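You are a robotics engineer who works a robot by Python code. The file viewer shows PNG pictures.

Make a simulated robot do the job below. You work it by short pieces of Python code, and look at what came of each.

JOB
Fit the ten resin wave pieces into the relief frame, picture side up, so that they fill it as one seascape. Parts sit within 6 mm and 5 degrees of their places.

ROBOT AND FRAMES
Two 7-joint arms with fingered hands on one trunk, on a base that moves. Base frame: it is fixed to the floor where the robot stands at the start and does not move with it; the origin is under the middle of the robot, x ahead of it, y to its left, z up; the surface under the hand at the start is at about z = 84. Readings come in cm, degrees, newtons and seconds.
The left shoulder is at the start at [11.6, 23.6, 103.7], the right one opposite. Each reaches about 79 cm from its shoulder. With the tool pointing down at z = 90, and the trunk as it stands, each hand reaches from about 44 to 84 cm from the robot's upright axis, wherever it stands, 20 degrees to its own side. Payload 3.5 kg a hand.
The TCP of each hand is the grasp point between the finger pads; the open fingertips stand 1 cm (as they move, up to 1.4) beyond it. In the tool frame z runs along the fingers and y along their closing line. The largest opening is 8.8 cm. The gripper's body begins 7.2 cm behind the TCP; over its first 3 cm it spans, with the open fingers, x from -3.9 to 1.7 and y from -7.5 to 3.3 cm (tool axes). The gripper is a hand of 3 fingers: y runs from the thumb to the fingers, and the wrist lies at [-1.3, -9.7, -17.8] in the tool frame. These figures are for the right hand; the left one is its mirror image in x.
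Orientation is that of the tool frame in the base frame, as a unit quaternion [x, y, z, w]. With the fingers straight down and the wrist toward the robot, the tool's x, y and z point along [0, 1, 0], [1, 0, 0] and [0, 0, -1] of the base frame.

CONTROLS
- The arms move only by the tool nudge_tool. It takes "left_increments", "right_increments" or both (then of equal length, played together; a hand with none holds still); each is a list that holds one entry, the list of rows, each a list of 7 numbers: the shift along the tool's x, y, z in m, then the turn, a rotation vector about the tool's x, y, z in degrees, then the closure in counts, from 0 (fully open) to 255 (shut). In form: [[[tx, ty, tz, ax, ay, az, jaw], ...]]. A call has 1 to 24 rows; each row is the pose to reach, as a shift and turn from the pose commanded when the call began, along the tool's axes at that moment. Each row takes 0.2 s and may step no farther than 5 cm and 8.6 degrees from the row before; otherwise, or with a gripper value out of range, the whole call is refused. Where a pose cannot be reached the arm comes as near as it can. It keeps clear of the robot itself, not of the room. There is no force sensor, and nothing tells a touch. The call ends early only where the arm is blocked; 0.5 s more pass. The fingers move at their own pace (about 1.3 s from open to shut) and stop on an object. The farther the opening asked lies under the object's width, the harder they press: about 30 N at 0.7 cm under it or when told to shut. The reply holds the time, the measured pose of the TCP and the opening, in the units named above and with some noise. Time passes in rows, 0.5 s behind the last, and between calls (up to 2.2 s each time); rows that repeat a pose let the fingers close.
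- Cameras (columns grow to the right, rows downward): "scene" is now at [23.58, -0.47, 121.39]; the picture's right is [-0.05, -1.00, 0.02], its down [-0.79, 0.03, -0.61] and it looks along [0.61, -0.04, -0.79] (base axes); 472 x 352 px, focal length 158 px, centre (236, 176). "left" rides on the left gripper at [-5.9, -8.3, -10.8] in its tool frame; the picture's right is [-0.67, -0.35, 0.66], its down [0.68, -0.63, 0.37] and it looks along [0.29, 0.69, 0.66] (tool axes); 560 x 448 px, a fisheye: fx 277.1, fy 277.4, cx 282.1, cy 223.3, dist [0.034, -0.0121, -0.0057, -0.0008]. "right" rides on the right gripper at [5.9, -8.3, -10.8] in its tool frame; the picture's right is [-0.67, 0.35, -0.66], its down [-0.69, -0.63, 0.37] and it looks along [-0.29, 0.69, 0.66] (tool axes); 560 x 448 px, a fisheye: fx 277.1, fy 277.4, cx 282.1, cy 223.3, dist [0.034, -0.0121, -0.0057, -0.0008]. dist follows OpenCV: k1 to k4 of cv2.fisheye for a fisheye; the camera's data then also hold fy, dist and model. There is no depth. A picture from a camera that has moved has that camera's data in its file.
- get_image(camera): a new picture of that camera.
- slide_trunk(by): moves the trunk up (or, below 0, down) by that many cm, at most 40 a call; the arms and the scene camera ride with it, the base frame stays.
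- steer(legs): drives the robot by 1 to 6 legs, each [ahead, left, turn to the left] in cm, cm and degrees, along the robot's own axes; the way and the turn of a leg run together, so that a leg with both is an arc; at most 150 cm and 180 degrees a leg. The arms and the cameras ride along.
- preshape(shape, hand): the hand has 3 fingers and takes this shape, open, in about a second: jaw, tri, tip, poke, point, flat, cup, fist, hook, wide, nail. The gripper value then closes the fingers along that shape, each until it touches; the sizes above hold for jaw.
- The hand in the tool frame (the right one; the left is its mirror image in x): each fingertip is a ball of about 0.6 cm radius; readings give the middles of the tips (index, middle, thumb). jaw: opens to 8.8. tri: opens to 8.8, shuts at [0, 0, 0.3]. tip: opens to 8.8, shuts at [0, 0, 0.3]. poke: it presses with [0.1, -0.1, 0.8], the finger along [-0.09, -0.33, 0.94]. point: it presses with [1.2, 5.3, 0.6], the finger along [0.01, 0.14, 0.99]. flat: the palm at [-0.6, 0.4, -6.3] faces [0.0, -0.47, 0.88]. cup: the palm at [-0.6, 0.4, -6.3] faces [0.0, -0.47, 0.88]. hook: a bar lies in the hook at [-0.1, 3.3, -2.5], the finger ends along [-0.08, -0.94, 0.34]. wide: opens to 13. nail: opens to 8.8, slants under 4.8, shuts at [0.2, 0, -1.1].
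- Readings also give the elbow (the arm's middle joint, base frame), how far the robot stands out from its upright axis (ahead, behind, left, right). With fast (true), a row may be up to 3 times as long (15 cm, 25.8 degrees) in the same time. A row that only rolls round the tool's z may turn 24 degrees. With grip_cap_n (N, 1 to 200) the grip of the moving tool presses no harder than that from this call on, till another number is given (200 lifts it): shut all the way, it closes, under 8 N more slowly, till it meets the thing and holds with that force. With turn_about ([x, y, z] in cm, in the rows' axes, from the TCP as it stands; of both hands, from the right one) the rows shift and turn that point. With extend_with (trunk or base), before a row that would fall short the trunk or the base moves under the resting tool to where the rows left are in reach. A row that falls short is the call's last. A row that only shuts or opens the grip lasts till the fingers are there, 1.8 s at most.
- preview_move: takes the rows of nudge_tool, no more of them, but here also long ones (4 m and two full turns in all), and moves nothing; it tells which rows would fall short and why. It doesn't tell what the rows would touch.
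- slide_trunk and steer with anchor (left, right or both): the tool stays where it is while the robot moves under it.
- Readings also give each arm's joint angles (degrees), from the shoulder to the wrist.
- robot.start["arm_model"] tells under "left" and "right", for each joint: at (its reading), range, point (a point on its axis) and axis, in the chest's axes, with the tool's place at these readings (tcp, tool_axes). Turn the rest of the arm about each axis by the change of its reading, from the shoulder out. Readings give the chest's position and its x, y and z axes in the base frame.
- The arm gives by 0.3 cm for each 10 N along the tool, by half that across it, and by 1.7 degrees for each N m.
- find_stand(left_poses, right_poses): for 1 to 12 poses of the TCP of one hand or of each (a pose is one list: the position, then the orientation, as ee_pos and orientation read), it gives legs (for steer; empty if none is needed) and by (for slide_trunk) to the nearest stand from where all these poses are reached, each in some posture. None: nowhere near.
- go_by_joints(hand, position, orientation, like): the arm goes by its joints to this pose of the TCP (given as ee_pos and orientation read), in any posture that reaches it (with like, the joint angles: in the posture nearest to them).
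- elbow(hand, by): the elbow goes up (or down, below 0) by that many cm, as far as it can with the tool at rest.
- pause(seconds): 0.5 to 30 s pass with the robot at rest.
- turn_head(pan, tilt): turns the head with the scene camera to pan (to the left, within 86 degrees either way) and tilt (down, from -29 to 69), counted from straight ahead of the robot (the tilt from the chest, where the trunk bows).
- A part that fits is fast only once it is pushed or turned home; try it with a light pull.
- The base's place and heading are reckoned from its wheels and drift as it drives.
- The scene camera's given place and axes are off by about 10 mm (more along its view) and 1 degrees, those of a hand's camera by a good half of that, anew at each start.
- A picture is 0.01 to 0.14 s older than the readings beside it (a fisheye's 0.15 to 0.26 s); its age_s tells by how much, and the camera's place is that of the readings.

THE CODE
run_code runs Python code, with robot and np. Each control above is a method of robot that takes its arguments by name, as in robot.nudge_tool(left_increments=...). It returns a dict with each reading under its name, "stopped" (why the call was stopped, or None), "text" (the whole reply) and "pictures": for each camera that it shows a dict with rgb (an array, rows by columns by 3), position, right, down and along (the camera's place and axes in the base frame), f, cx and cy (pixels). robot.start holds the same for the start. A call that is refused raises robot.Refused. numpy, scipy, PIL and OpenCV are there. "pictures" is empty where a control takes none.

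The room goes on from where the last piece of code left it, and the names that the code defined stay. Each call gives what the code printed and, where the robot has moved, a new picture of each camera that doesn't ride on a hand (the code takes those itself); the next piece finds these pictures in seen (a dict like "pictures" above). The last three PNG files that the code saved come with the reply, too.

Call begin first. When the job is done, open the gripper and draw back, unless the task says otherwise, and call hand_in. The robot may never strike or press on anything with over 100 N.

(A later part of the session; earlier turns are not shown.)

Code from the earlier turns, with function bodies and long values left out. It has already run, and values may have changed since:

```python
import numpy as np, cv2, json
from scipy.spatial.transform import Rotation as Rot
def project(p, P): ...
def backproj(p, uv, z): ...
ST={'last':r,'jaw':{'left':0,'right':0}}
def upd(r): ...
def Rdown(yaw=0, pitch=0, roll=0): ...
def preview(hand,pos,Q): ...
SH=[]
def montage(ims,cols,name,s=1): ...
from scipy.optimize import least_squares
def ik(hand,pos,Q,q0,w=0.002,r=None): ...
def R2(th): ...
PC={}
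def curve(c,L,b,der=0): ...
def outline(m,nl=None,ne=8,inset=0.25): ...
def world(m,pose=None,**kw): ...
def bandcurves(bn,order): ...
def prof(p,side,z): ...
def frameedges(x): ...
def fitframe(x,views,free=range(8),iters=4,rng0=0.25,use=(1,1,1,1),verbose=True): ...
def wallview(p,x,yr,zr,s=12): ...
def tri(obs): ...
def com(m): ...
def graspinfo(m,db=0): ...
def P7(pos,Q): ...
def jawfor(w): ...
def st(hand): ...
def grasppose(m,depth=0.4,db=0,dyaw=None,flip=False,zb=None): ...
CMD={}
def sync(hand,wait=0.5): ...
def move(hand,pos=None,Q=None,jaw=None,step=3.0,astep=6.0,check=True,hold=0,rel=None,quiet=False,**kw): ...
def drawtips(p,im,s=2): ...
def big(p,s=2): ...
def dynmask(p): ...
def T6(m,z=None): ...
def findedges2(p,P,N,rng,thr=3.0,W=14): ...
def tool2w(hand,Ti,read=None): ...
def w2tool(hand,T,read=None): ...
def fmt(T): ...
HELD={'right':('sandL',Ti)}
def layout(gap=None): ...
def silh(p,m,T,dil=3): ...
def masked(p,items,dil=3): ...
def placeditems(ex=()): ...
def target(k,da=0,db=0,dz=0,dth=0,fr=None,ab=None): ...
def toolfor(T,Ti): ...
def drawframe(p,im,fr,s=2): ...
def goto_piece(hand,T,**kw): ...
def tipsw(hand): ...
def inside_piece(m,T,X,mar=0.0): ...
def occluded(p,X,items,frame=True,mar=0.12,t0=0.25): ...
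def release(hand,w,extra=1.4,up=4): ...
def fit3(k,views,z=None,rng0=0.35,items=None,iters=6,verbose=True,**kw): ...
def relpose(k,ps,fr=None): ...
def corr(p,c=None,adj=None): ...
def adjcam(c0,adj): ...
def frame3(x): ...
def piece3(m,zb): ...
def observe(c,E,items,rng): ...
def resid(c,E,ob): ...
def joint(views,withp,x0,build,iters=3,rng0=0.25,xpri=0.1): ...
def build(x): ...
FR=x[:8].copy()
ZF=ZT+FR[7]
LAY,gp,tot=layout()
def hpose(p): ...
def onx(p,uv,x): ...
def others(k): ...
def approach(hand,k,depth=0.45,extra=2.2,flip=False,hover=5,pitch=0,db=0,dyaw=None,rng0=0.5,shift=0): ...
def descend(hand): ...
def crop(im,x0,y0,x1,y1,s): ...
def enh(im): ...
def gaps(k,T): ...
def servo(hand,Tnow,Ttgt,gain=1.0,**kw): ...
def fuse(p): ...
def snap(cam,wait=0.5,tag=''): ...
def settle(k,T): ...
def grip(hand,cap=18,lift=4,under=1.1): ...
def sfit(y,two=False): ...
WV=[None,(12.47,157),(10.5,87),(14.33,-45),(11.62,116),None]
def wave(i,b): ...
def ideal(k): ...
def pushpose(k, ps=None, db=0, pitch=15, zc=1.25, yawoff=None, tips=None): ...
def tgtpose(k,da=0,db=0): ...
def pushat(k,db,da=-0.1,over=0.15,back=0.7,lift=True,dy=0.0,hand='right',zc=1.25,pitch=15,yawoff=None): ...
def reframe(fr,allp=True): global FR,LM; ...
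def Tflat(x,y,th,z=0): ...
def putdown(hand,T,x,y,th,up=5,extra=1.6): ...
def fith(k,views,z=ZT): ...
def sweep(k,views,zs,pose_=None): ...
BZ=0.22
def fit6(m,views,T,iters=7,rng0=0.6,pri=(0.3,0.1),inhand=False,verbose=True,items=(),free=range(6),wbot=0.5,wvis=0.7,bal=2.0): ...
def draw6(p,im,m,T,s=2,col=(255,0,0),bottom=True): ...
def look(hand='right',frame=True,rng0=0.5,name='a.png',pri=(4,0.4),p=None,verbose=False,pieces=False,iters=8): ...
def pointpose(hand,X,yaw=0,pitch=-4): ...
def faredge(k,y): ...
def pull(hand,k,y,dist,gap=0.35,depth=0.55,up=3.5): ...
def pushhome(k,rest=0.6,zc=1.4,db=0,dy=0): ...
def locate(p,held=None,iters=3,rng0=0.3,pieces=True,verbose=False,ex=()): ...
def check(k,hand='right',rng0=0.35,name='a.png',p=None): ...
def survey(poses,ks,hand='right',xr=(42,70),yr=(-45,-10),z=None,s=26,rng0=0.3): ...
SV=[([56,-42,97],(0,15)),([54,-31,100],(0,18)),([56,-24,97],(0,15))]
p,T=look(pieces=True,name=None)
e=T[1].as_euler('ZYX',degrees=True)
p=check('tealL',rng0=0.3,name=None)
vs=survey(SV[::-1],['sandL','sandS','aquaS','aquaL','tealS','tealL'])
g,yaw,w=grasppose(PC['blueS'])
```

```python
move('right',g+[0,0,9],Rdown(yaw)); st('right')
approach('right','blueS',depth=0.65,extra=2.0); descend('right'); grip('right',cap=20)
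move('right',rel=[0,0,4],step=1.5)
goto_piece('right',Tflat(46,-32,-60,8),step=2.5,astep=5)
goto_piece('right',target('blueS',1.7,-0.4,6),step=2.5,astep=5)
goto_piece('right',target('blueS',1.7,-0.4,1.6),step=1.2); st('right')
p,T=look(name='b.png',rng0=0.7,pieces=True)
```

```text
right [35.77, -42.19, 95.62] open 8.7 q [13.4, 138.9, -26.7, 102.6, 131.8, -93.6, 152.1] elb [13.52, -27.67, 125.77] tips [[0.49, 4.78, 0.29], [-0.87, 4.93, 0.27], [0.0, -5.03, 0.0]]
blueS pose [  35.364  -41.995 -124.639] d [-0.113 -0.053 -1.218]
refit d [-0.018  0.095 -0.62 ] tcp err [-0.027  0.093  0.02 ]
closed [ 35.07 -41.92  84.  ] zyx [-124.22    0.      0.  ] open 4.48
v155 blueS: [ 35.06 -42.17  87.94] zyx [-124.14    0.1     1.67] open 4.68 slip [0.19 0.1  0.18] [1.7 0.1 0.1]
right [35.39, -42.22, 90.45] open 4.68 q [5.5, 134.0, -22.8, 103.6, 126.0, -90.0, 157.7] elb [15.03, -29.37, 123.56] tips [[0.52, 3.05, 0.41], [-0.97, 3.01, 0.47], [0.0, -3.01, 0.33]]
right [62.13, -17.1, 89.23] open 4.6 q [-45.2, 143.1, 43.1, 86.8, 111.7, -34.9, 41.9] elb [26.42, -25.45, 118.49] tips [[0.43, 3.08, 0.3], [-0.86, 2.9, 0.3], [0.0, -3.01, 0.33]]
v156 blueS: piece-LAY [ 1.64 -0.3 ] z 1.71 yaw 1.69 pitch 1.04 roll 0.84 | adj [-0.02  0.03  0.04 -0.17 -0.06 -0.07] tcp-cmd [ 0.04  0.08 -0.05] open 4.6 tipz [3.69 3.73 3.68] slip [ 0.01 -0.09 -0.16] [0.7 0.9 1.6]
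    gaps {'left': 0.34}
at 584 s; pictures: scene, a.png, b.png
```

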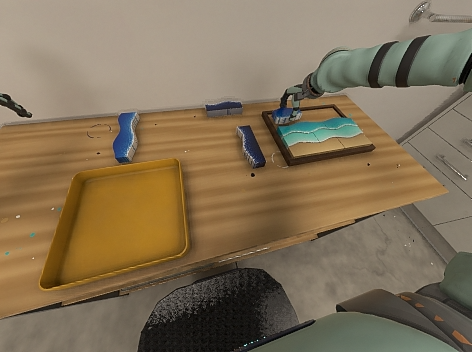

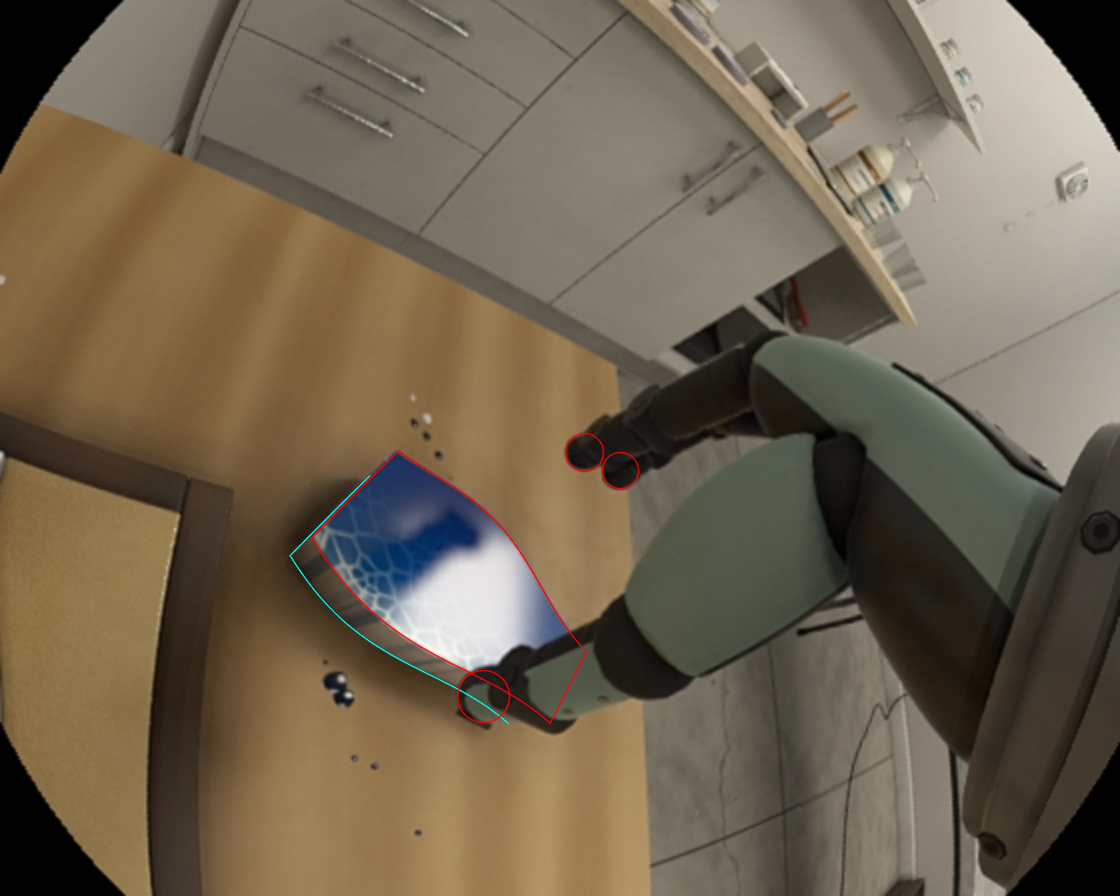

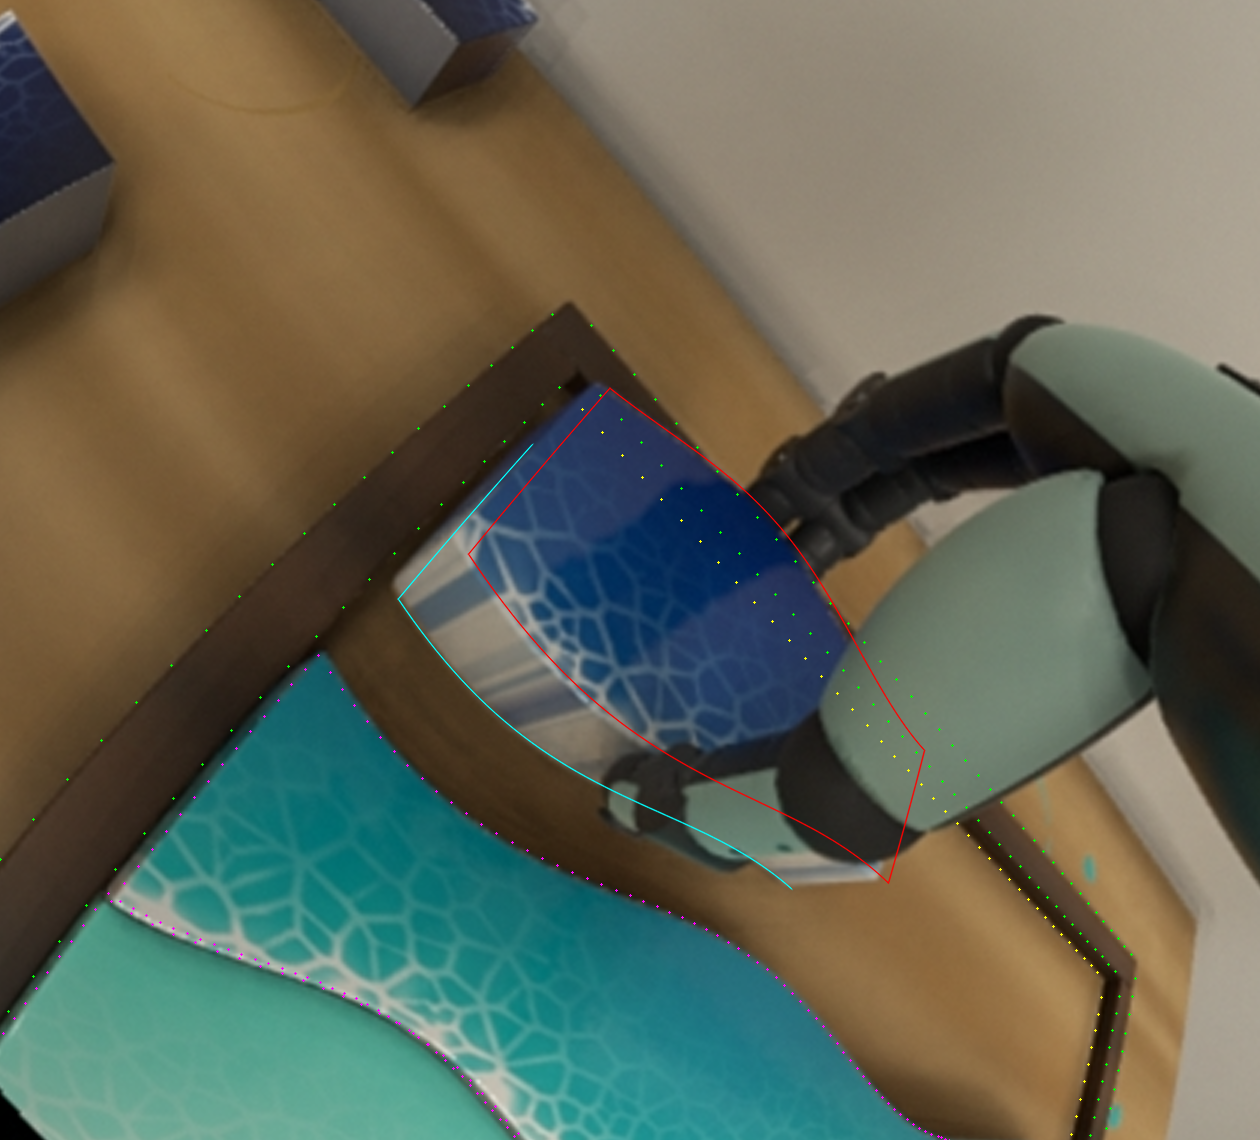

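```python
def corner(m,name):
    b=m['L']/2*(1 if name[2]=='l' else -1); a=float(curve(m['f'] if name[1]=='n' else m['g'],m['L'],b))
    return np.array([a,b,m['h'] if name[0]=='t' else BZ])
def pnp(hand,p,pts,s=3,off=(40,60)):
    k,Ti=HELD[hand]; m=PC[k]; c=corr(p,adj=np.zeros(6)); X=np.array([corner(m,n) for n in pts]); uv=(np.array(list(pts.values()),float)+.5)/s-.5+off
    def f(x):
        T=tool2w(hand,(Ti[0]+x[:3],Ti[1]*Rot.from_rotvec(np.radians(x[3:]))),p['read'])
        return np.r_[(project(c,T[1].apply(X)+T[0])-uv).ravel(),x[:3]*1,x[3:]*0.1]
    s_=least_squares(f,np.zeros(6)); x=s_.x; print(x,s_.fun[:-6]); HELD[hand]=(k,(Ti[0]+x[:3],Ti[1]*Rot.from_rotvec(np.radians(x[3:]))))
pnp('right',p,{'tfl':(597,383),'tnl':(470,515),'bnl':(393,583),'tnr':(879,880),'bnr':(787,884)})
p,T=look(p=p,rng0=0.2,pieces=True)
```

```text
[ 0.141  0.02   0.24  -1.305  5.271 -2.512] [ 0.811  0.017 -0.746  1.386  0.125 -1.273  0.983 -2.306 -1.132  2.1  ]
v156 blueS: piece-LAY [ 1.51 -0.1 ] z 1.79 yaw 0.01 pitch 6.28 roll -1.30 | adj [-0.02  0.03  0.04 -0.17 -0.06 -0.07] tcp-cmd [ 0.04  0.08 -0.05] open 4.6 tipz [3.69 3.73 3.69] slip [ 0.07 -0.14 -0.32] [-0.8 -0.   0.8]
    gaps {'left': 0.18}
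at 584 s; pictures: a.png
```

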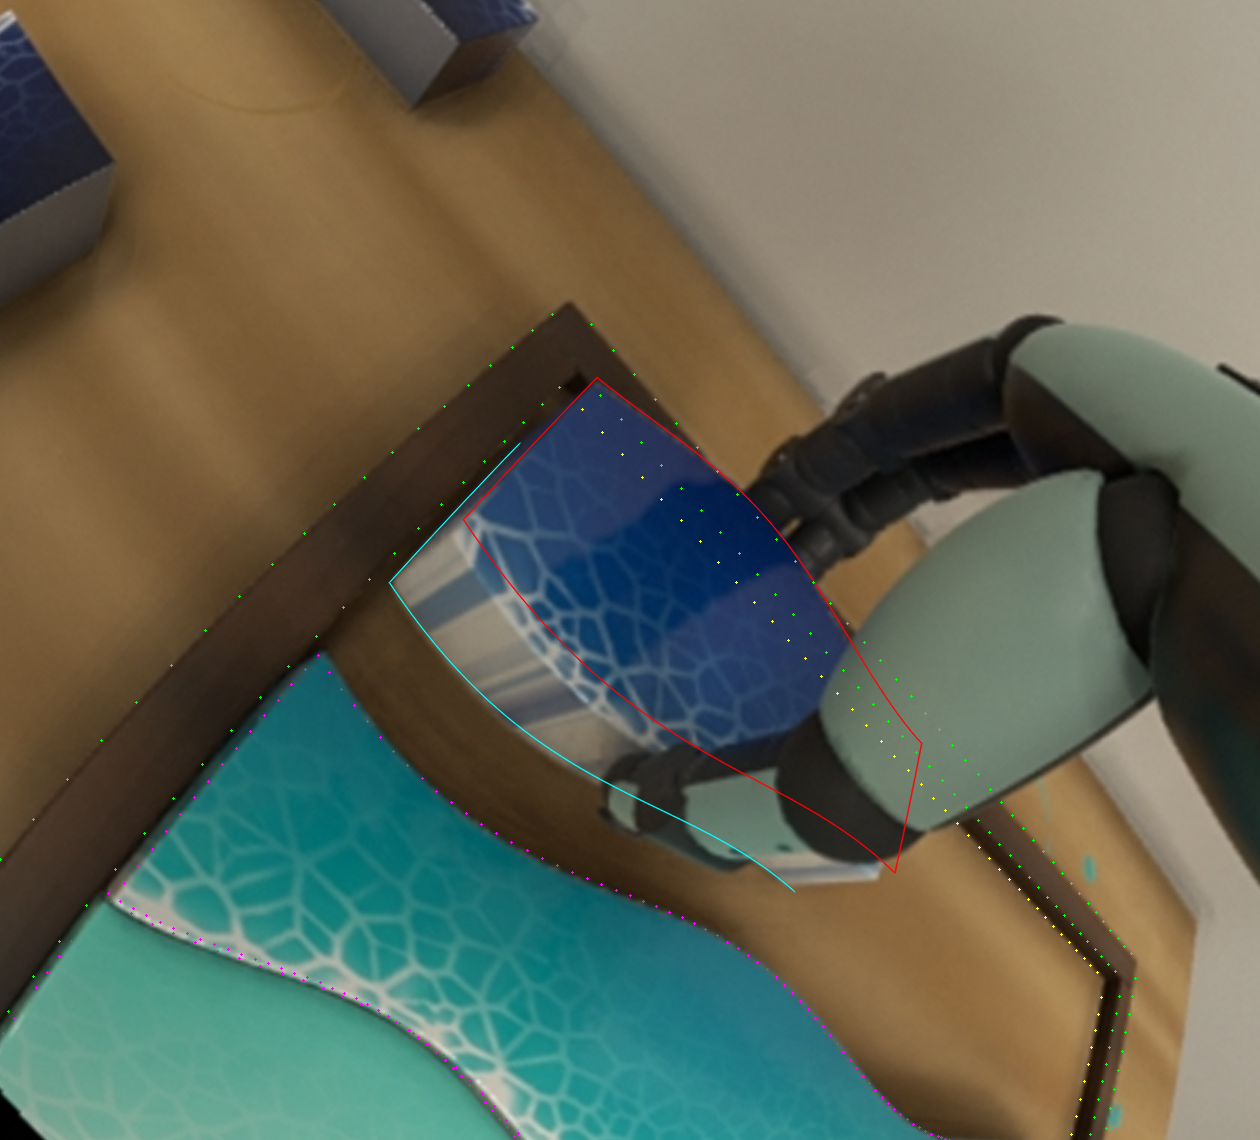

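```python
pnp('right',p,{'tfl':(597,383),'tnl':(454,530),'bnl':(393,583),'tnr':(879,880),'bnr':(787,884)})
m=PC['blueS']; Tp=tool2w('right',HELD['right'][1],p['read']); print(fmt(Tp))
q=dict(p); q.pop('adj')
a=crop(big(p,5),160,170,350,370,5); b_=crop(draw6(q,big(p,5),m,Tp,5),160,170,350,370,5)
montage([a,b_],2,'a.png')
p,T=look(p=p,rng0=0.12,pieces=True,name=None,iters=3)
```

```text
[-0.135  0.289  0.319 -0.609 -5.197 -0.894] [ 0.594  0.077 -0.347  0.305 -0.173 -0.21   0.195 -0.95  -0.259  0.768]
[ 62.34 -17.51  86.8 ] zyx [-0.77  1.12 -1.79]
v156 blueS: piece-LAY [ 1.72 -0.12] z 1.59 yaw -0.05 pitch 1.29 roll -1.28 | adj [-0.02  0.03  0.04 -0.17 -0.06 -0.07] tcp-cmd [ 0.04  0.08 -0.05] open 4.6 tipz [3.69 3.73 3.68] slip [ 0.1  -0.08 -0.12] [0.7 0.2 0.7]
    gaps {'left': 0.21}
at 584 s; pictures: a.png
```

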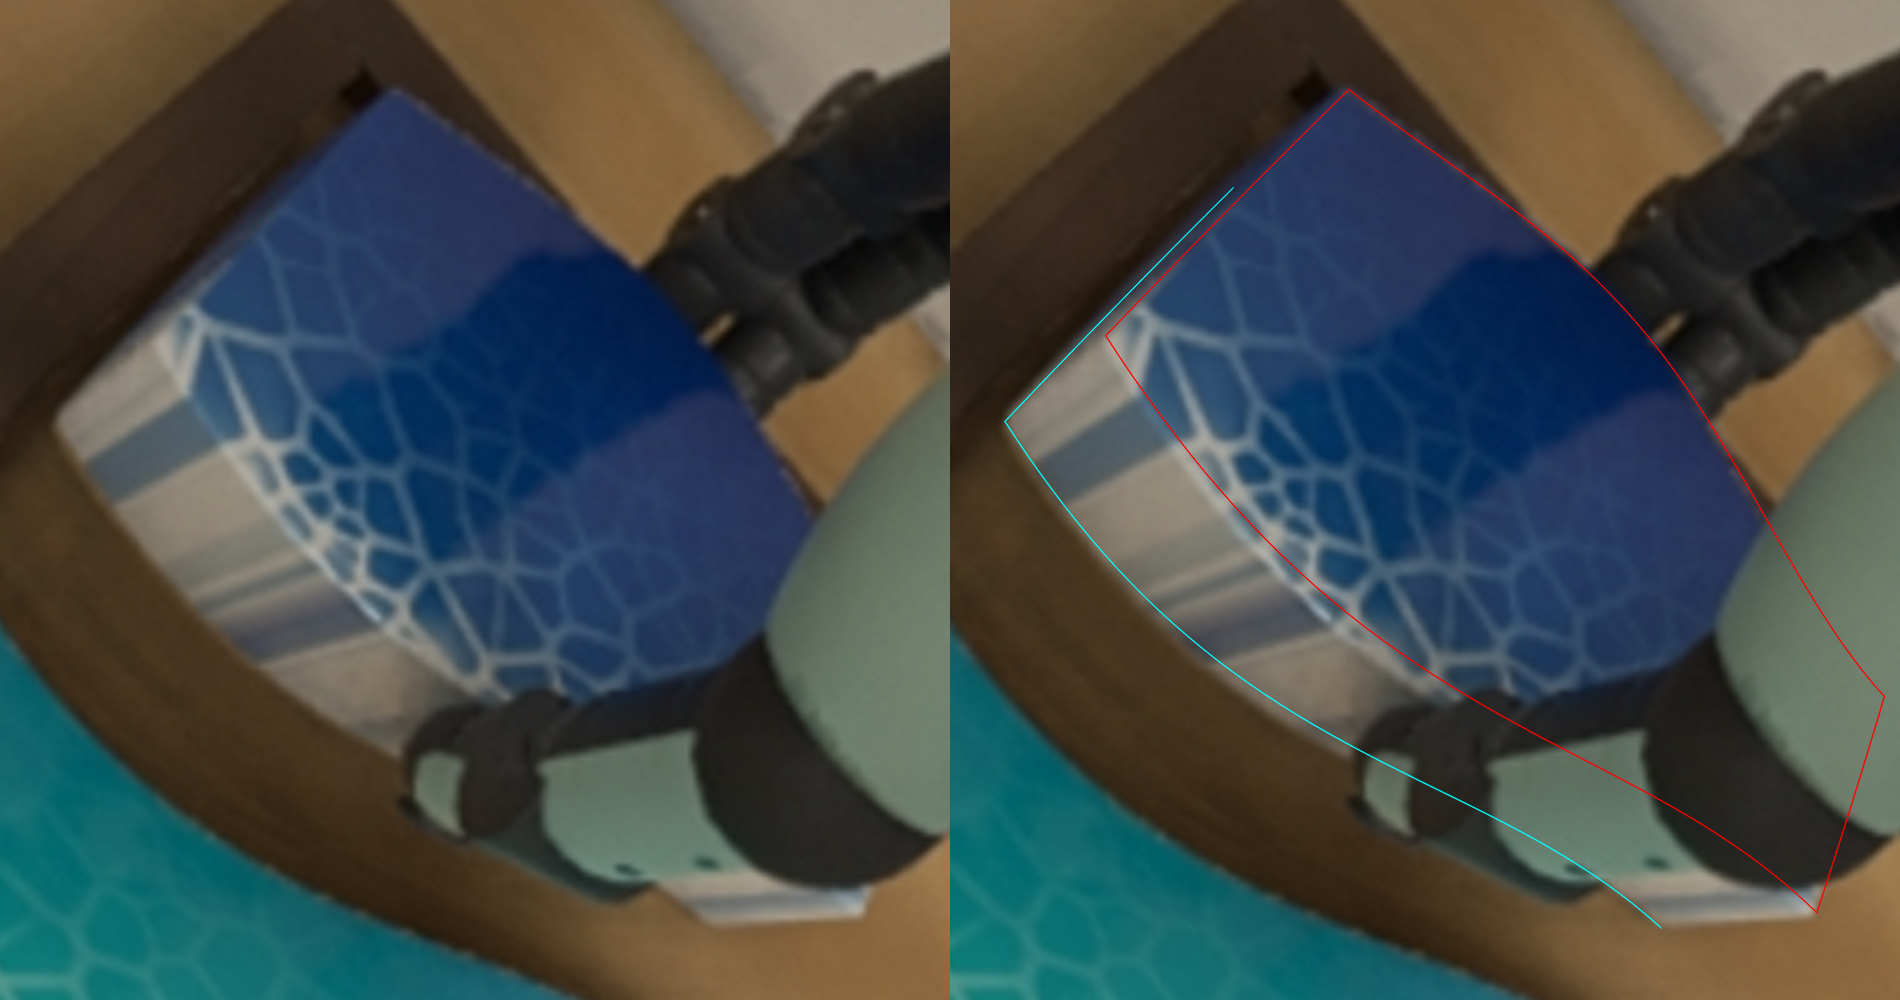

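```python
def edgepts(k,views,which='g',z=None):
    m=PC[k]; z=ZF if z is None else z; bb=np.linspace(-m['L']/2+0.3,m['L']/2-0.3,int(m['L']/0.3)); sg=1 if which=='g' else -1
    P=np.c_[curve(m[which],m['L'],bb),bb]; N=np.c_[np.ones_like(bb),-curve(m[which],m['L'],bb,1)]*sg; N/=np.linalg.norm(N,axis=1,keepdims=True)
    R=R2(m['pose'][2]); X=np.c_[P@R.T+m['pose'][:2],np.full(len(bb),z+m['h'])]; N3=np.c_[N@R.T,np.zeros(len(bb))]; out=[]
    for p in views:
        c=corr(p); e,n,w=findedges2(c,X,N3,0.25); vis=((c['position']-X)*N3).sum(1)>0
        ok=(w>0.8)&~vis; Y=backproj(c,e[ok],z+m['h'])[:,:2]; out.append(Y)
    return np.concatenate(out)
def wavefit(ab,i,groups=None):
    groups=np.zeros(len(ab),int) if groups is None else groups; ng=groups.max()+1
    f=lambda x:x[3:][groups]+x[2]*np.sin(2*np.pi*ab[:,1]/x[0]+np.radians(x[1]))-ab[:,0]
    s=least_squares(f,np.r_[WV[i][0],WV[i][1],0.6,np.full(ng,ab[:,0].mean())],loss='soft_l1',f_scale=0.03); print(i,s.x,s.fun.std(),len(ab)); return s
A_=[(edgepts(k,vs)-FR[:2])@R2(FR[2]) for k in('tealL','tealS')]
s=wavefit(np.concatenate(A_),3,np.r_[np.zeros(len(A_[0]),int),np.ones(len(A_[1]),int)])
ab=np.concatenate(A_); o=np.argsort(ab[:,1]); print(np.round(np.c_[ab[o,1],s.fun[o]][::12].T,2))
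```

```text
3 [ 13.977 -42.705   0.605   2.056   2.037] 0.01013349254799543 255
[[-14.73 -12.96 -11.77 -10.3   -8.54  -6.76  -4.99  -3.22  -1.58  -0.4    0.77   1.94   3.12   4.31   5.5    6.67   7.83   9.    10.18  11.39  12.57  14.33]
 [  0.01  -0.04   0.    -0.     0.     0.01   0.     0.     0.02   0.     0.    -0.02  -0.     0.01   0.    -0.     0.    -0.01  -0.    -0.01   0.    -0.01]]
at 584 s; pictures: none, as the robot has not moved
```

```python
def rebuild(ks):
    for k in ks:
        m,LAY[k]=ideal(k); m['pose']=PC[k]['pose']; outline(m); PC[k]=m
WV[3]=(13.98,-42.7); rebuild(['tealL','tealS','blueS','blueL'])
for k in ('tealL','tealS'):
    PC[k]['pose']=fit3(k,vs,rng0=0.2,verbose=False); print(k,relpose(k,PC[k]['pose']))
pnp('right',p,{'tfl':(597,383),'tnl':(454,530),'bnl':(393,583),'tnr':(879,880),'bnr':(787,884)})
p,T=look(p=p,rng0=0.15,pieces=True,name=None,iters=3,pri=(8,1))
servo('right',T,target('blueS',1.7,-0.35,0.35),step=0.4)
p,T=look(rng0=0.25,pieces=True,pri=(8,1))
```

```text
tealL [-0.147 -0.003 -0.026]
tealS [-0.166 -0.066 -0.16 ]
[-0.069  0.031  0.061 -0.366 -0.95  -0.06 ] [-0.056 -0.058 -0.099  0.508  0.154 -0.567  0.227 -0.524 -0.228  0.62 ]
v156 blueS: piece-LAY [ 1.71 -0.1 ] z 1.60 yaw 0.45 pitch 0.46 roll -0.84 | adj [-0.01  0.03  0.04 -0.17 -0.06 -0.09] tcp-cmd [ 0.05  0.08 -0.05] open 4.6 tipz [3.69 3.73 3.69] slip [ 0.09 -0.04 -0.07] [0.8 0.1 0.6]
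    gaps {'left': 0.17}
v157 blueS: piece-LAY [ 1.58 -0.27] z 0.44 yaw -0.38 pitch -1.20 roll 0.16 | adj [-0.    0.11 -0.06 -0.07  0.07 -0.09] tcp-cmd [-0.03  0.14  0.01] open 4.6 tipz [2.54 2.57 2.47] slip [ 0.02 -0.04 -0.03] [ 0.1 -1.1 -0.4]
    gaps {'left': 0.34}
at 586 s; pictures: scene, a.png
```

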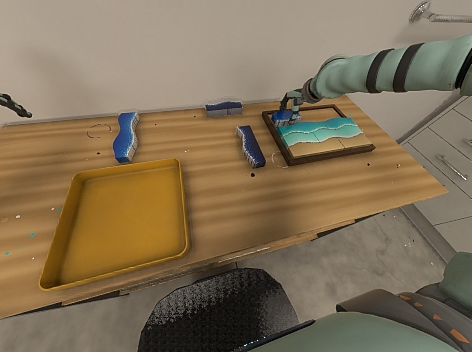

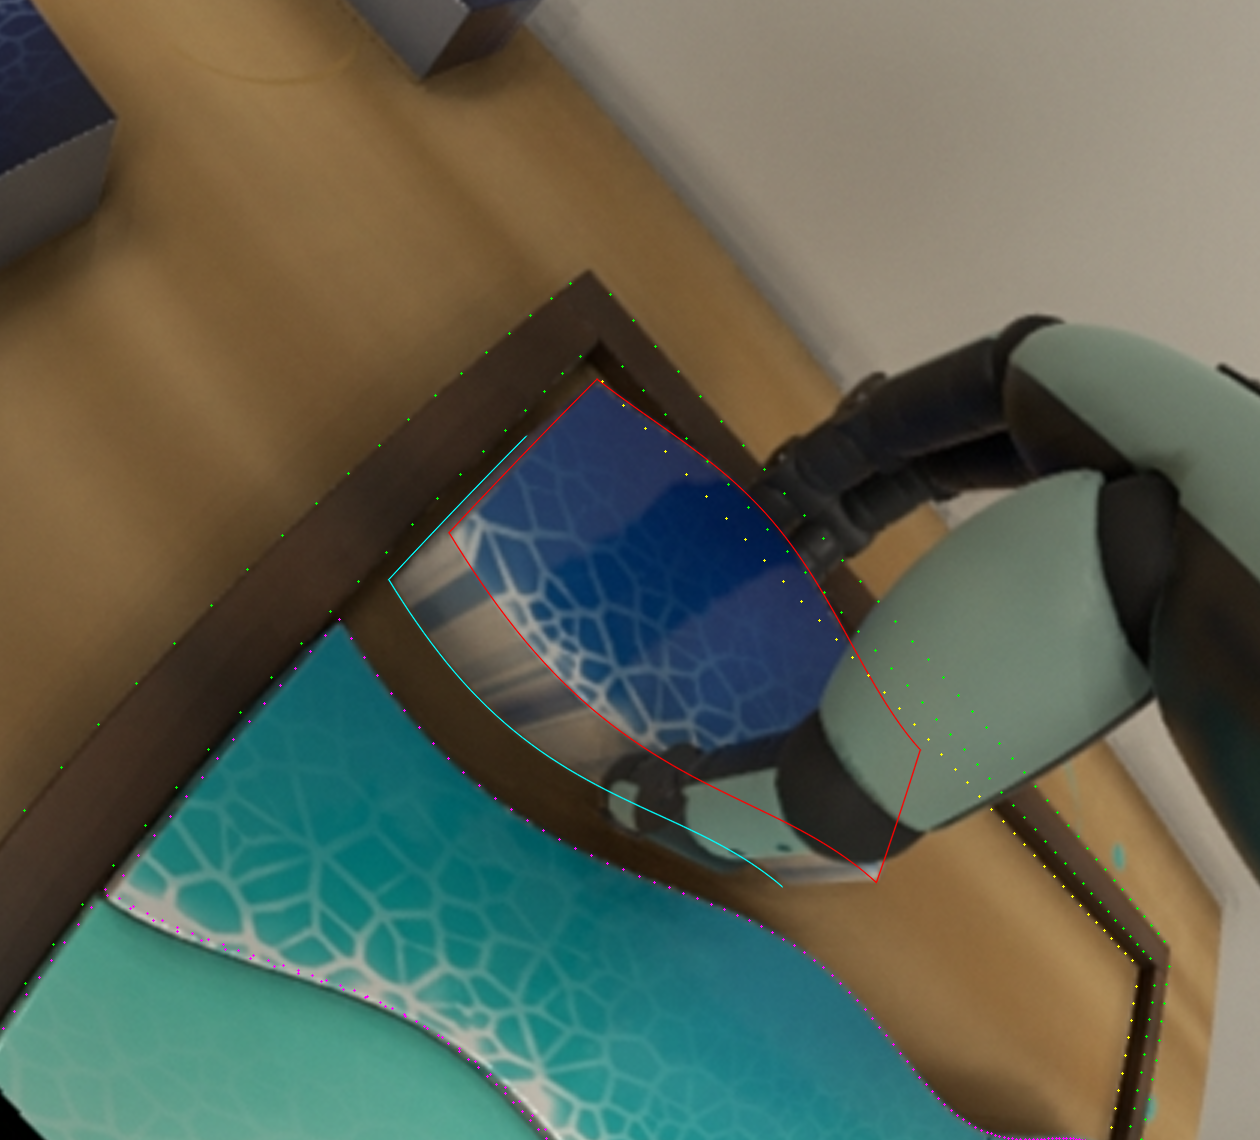

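```python
servo('right',T,target('blueS',1.7,0.05,0.12),step=0.15)
p,T=look(rng0=0.25,pieces=True,pri=(8,1),name=None)
move('right',rel=[0,0,-min(0.25,max(0.03,T[0][2]-ZF+0.03))],step=0.15)
release('right',5.33,extra=0.8,up=3); settle('blueS',T); st('right')
p=pushhome('blueS',zc=1.6,db=-0.5); st('right')
```

```text
v158 blueS: piece-LAY [ 1.76 -0.05] z 0.07 yaw -0.55 pitch -0.28 roll -0.28 | adj [ 0.04  0.12 -0.03 -0.12  0.   -0.06] tcp-cmd [ 0.02  0.05 -0.04] open 4.6 tipz [2.1  2.13 2.16] slip [-0.    0.01  0.  ] [-0.1 -0.3 -0.2]
    gaps {'left': 0.11}
right [62.16, -17.05, 90.77] open 6.29 q [-44.1, 142.7, 44.0, 85.9, 115.6, -38.1, 40.3] elb [26.29, -25.45, 119.09] tips [[0.47, 3.63, 0.38], [-0.99, 3.64, 0.36], [-0.02, -3.72, 0.28]]
v159 blueS rel [ 1.685  0.013 -0.228] {'left': 0.06} tipz [4.39 4.35 7.11] adj [-0.01  0.06 -0.1  -0.09  0.03 -0.01]
v160 blueS rel [ 0.263 -0.083  1.507] {'left': 0.12, 'tealL': 0.4} tipz [1.66 1.55 4.29] adj [ 0.1   0.09 -0.17 -0.09  0.   -0.01]
right [59.63, -16.61, 88.68] open 8.06 q [-60.1, 143.2, 65.7, 79.4, 119.6, -64.5, 57.0] elb [27.99, -25.71, 115.53] tips [[0.52, 4.96, 0.17], [-0.86, 5.08, 0.25], [0.06, -4.98, 0.1]]
at 598 s; pictures: scene, a.png
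```

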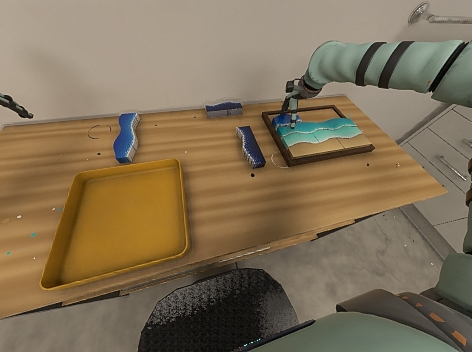

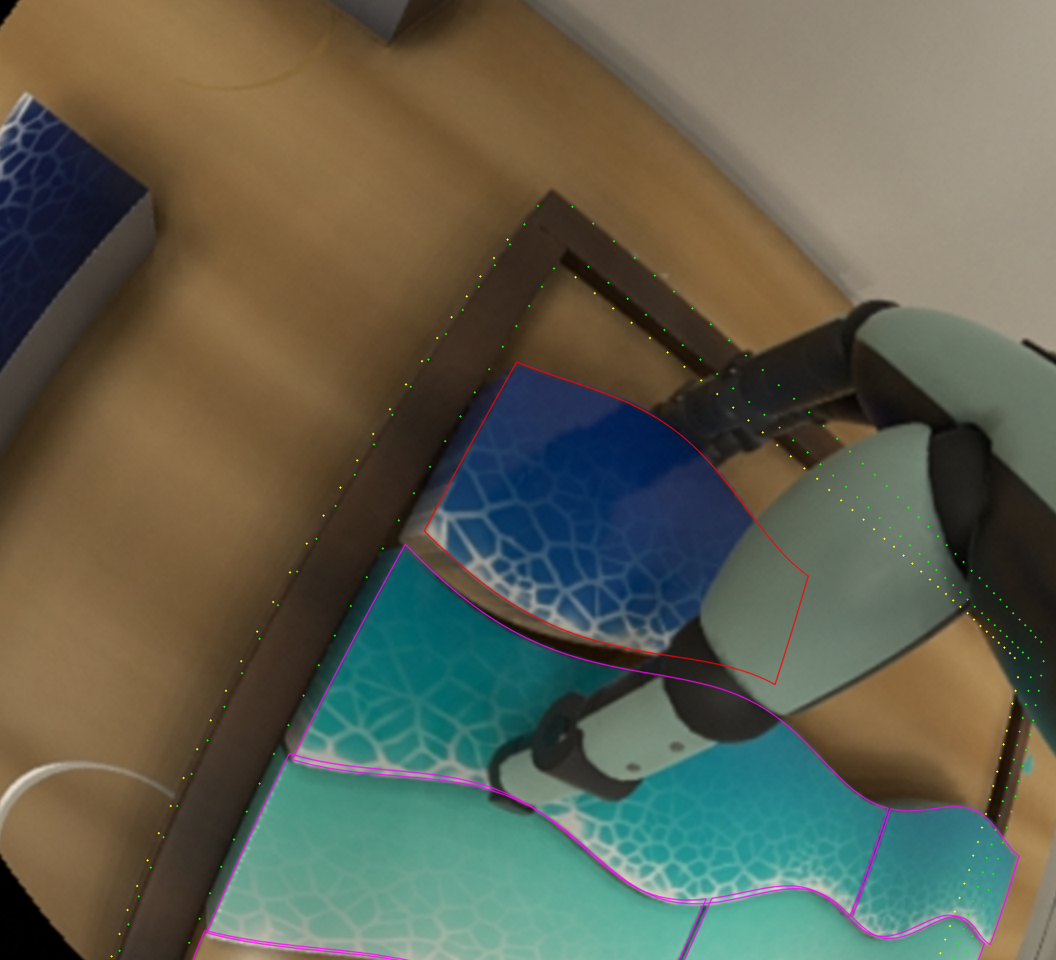

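```python
move('right',rel=[-0.68,0.17,0],step=0.15)
PC['blueS']['pose']=tgtpose('blueS',-0.2,0)
p=check('blueS',rng0=0.3,name=None)
move('right',rel=[0.9,0,0],step=0.5); move('right',rel=[0,0,5],step=1.5)
move('right',[52,-20,104],Rdown(0,0)); st('right')
pos=[50,-14,106]; Q=Rdown(0,0)
q,e=ik('right',np.array(pos,float),Q,np.array([87,88,-53,108,110,-95,74.])); print(np.round(q),e)
```

```text
v161 blueS rel [ 0.083 -0.068  0.752] {'left': 0.13, 'tealL': 0.28} tipz [1.69 1.58 4.32] adj [ 0.09  0.1  -0.02 -0.22 -0.05 -0.03]
right [52.04, -20.0, 103.97] open 8.01 q [-36.2, 117.0, 68.3, 102.3, 117.4, -76.7, 54.1] elb [16.22, -33.15, 117.4] tips [[0.52, 4.96, 0.17], [-0.86, 5.08, 0.25], [0.06, -4.98, 0.1]]
[ 99.  98. -54. 116. 118. -95.  75.] 0.00014630383674972368
at 607 s; pictures: scene
```

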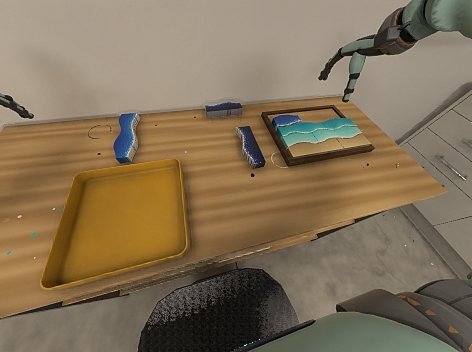

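```python
print(SH[160]['read']['right_ee_pos'],SH[161]['read']['right_ee_pos'])
r=upd(robot.go_by_joints(hand='right',position=pos,orientation=list(Q.as_quat()),like=list(q))); CMD.clear(); sync('right'); sync('left',0); st('right')
SV2=[([60,-22,97],(0,12)),([56,-31,100],(0,18))]
vs=survey(SV2,['tealS','tealL','blueS'],rng0=0.4)
```

```text
[ 59.683 -16.617  88.657] [ 59.127 -16.413  88.521]
right [50.04, -13.98, 105.94] open 8.01 q [96.5, 98.7, -51.2, 116.9, 118.7, -95.9, 74.9] elb [19.8, -33.38, 115.13] tips [[0.52, 4.96, 0.17], [-0.86, 5.08, 0.25], [0.06, -4.98, 0.1]]
tealS rel [-0.162 -0.078 -0.211] {'right': 0.0, 'aquaL': 0.01, 'tealL': 0.15}
tealL rel [-0.165 -0.003  0.133] {'left': 0.09, 'aquaS': -0.08, 'aquaL': -0.01, 'tealS': 0.15, 'blueS': 0.27}
blueS rel [ 0.088 -0.085  1.081] {'left': 0.14, 'tealL': 0.3}
[array([-0.01,  0.03,  0.02, -0.1 , -0.03,  0.06]), array([ 0.03, -0.  , -0.05, -0.06, -0.04,  0.08])]
at 618 s; pictures: scene, m1.png
```

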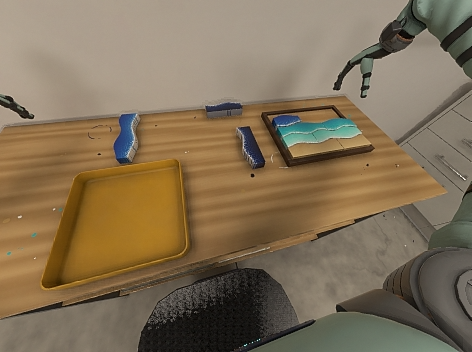

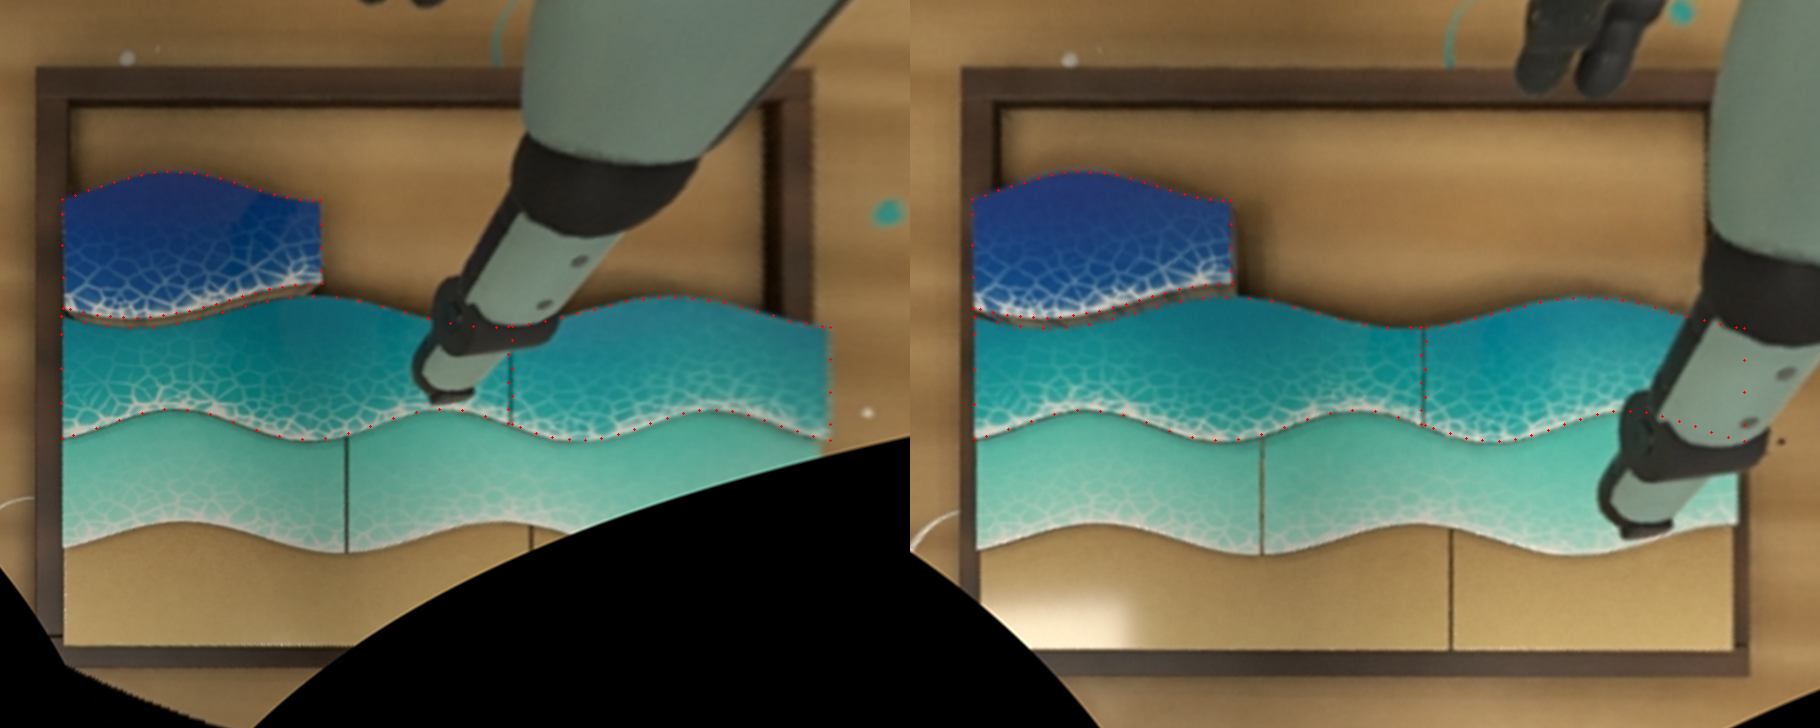

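```python
def pushside(k,sgn,dist,zc=1.6,pitch=15):
    # sgn=+1: push toward +y with the index finger's side ; -1: toward -y with the middle finger's side
    m=PC[k]; b=-sgn*m['L']/2; a=float(curve(m['f'],m['L'],b)+curve(m['g'],m['L'],b))/2
    X=np.r_[R2(m['pose'][2])@[a,b-sgn*0.6]+m['pose'][:2],ZF+zc]; Q=Rdown(0,pitch)
    t=np.array(ST['last']['right_fingertips'][0 if sgn>0 else 1]); pos=X-Q.apply(t)
    move('right',pos+[0,-sgn*0.8,3],Q,step=1.5,jaw=0); move('right',pos+[0,-sgn*0.7,0],Q,step=1.0)
    move('right',pos+[0,sgn*dist,0],Q,step=0.2)
    p=check(k,rng0=0.3,name=None)
    move('right',rel=[0,-sgn*0.8,0],step=0.5); move('right',rel=[0,0,3],step=1.5); return p
pushside('blueS',+1,0.25)
pushat('blueS',-0.8,da=-0.25,over=0.15,zc=1.6,dy=0.05)
PC['blueS']['pose']=tgtpose('blueS',-0.2,0.03)
p=check('blueS',rng0=0.3)
```

```text
v164 blueS rel [0.101 0.038 0.845] {'left': 0.02, 'tealL': 0.3} tipz [1.6  1.51 4.29] adj [-0.01  0.14 -0.14 -0.01 -0.05  0.02]
v165 blueS rel [-0.25   0.034 -0.123] {'left': 0.05, 'tealL': -0.01} tipz [1.64 1.59 4.32] adj [-0.04  0.06 -0.04 -0.16  0.01  0.01]
at 633 s; pictures: scene, a.png
```

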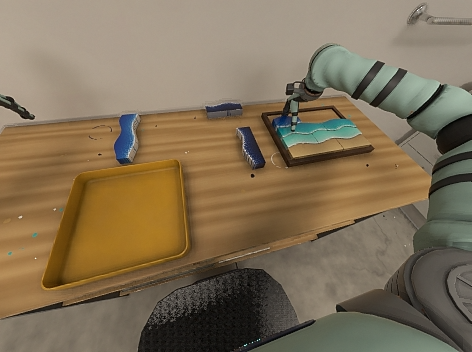

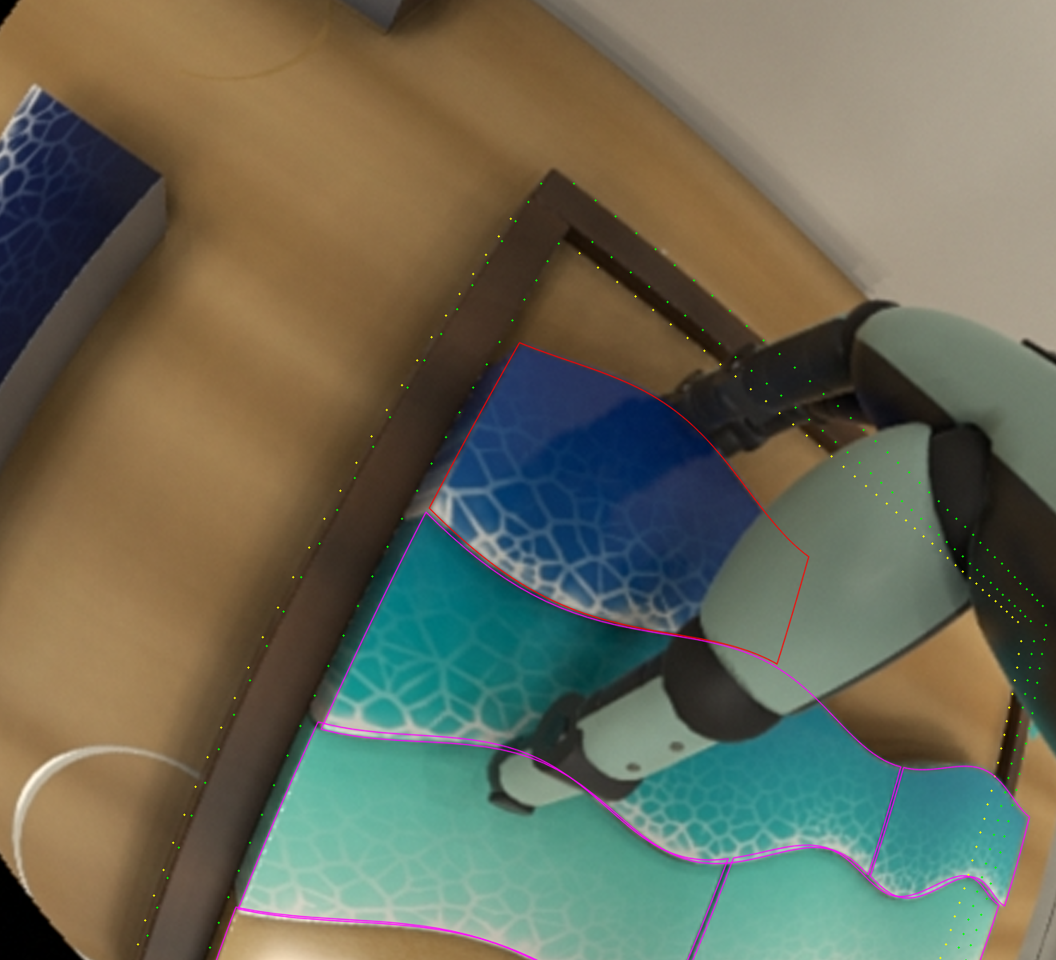

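```python
move('right',rel=[0.9,0,0],step=0.5); move('right',rel=[0,0,5],step=1.5); move('right',[52,-22,100],Rdown(0,0))
move('left',[62,40,96],Rdown(-80,0))
approach('left','blueL',depth=0.8,extra=2.0,flip=True); descend('left'); grip('left',cap=22,lift=4)
move('left',rel=[0,0,3.5],step=1.5)
goto_piece('left',Tflat(60,14.5,90,7.5),step=2.5,astep=4)
goto_piece('left',Tflat(60,14.5,90,1.1),step=1.5)
p,T=look('left',frame=False,name='b.png',rng0=0.7); st('left')
```

```text
move err [ 0.08 -0.07 -0.33] 0.27
blueL pose [64.593 36.156 89.166] d [ 0.018  0.086 -0.074]
move err [ 0.15 -0.21 -0.17] 0.32
refit d [-0.028  0.059 -0.033] tcp err [-0.109  0.012  0.02 ]
closed [64.49 36.44 84.  ] zyx [88.07  0.    0.  ] open 3.2
v169 blueL: [64.24 36.4  87.83] zyx [88.78  0.58 -0.56] open 3.2 slip [-0.08  0.08  0.15] [-0.6  0.6  0.7]
left [64.59, 35.98, 90.09] open 3.2 q [83.4, 41.8, -30.5, 52.7, 131.2, -115.7, -26.5] elb [38.34, 51.75, 100.64] tips [[-0.47, 2.08, 0.44], [0.88, 1.88, 0.29], [-0.04, -2.71, 0.33]]
move err [ 0.06 -0.16 -0.38] 0.15
v170 blueL: [60.04 14.36 84.75] zyx [89.43  0.63 -2.62] open 3.13 slip [0.06 0.05 0.1 ] [-2.5  0.9 -0.5]
left [60.37, 14.04, 87.09] open 3.13 q [86.3, 22.5, -39.4, 61.4, 112.4, -96.5, -12.1] elb [39.78, 41.87, 98.2] tips [[-0.44, 2.08, 0.35], [0.89, 1.85, 0.29], [-0.04, -2.71, 0.33]]
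at 660 s; pictures: scene, a.png, b.png
```

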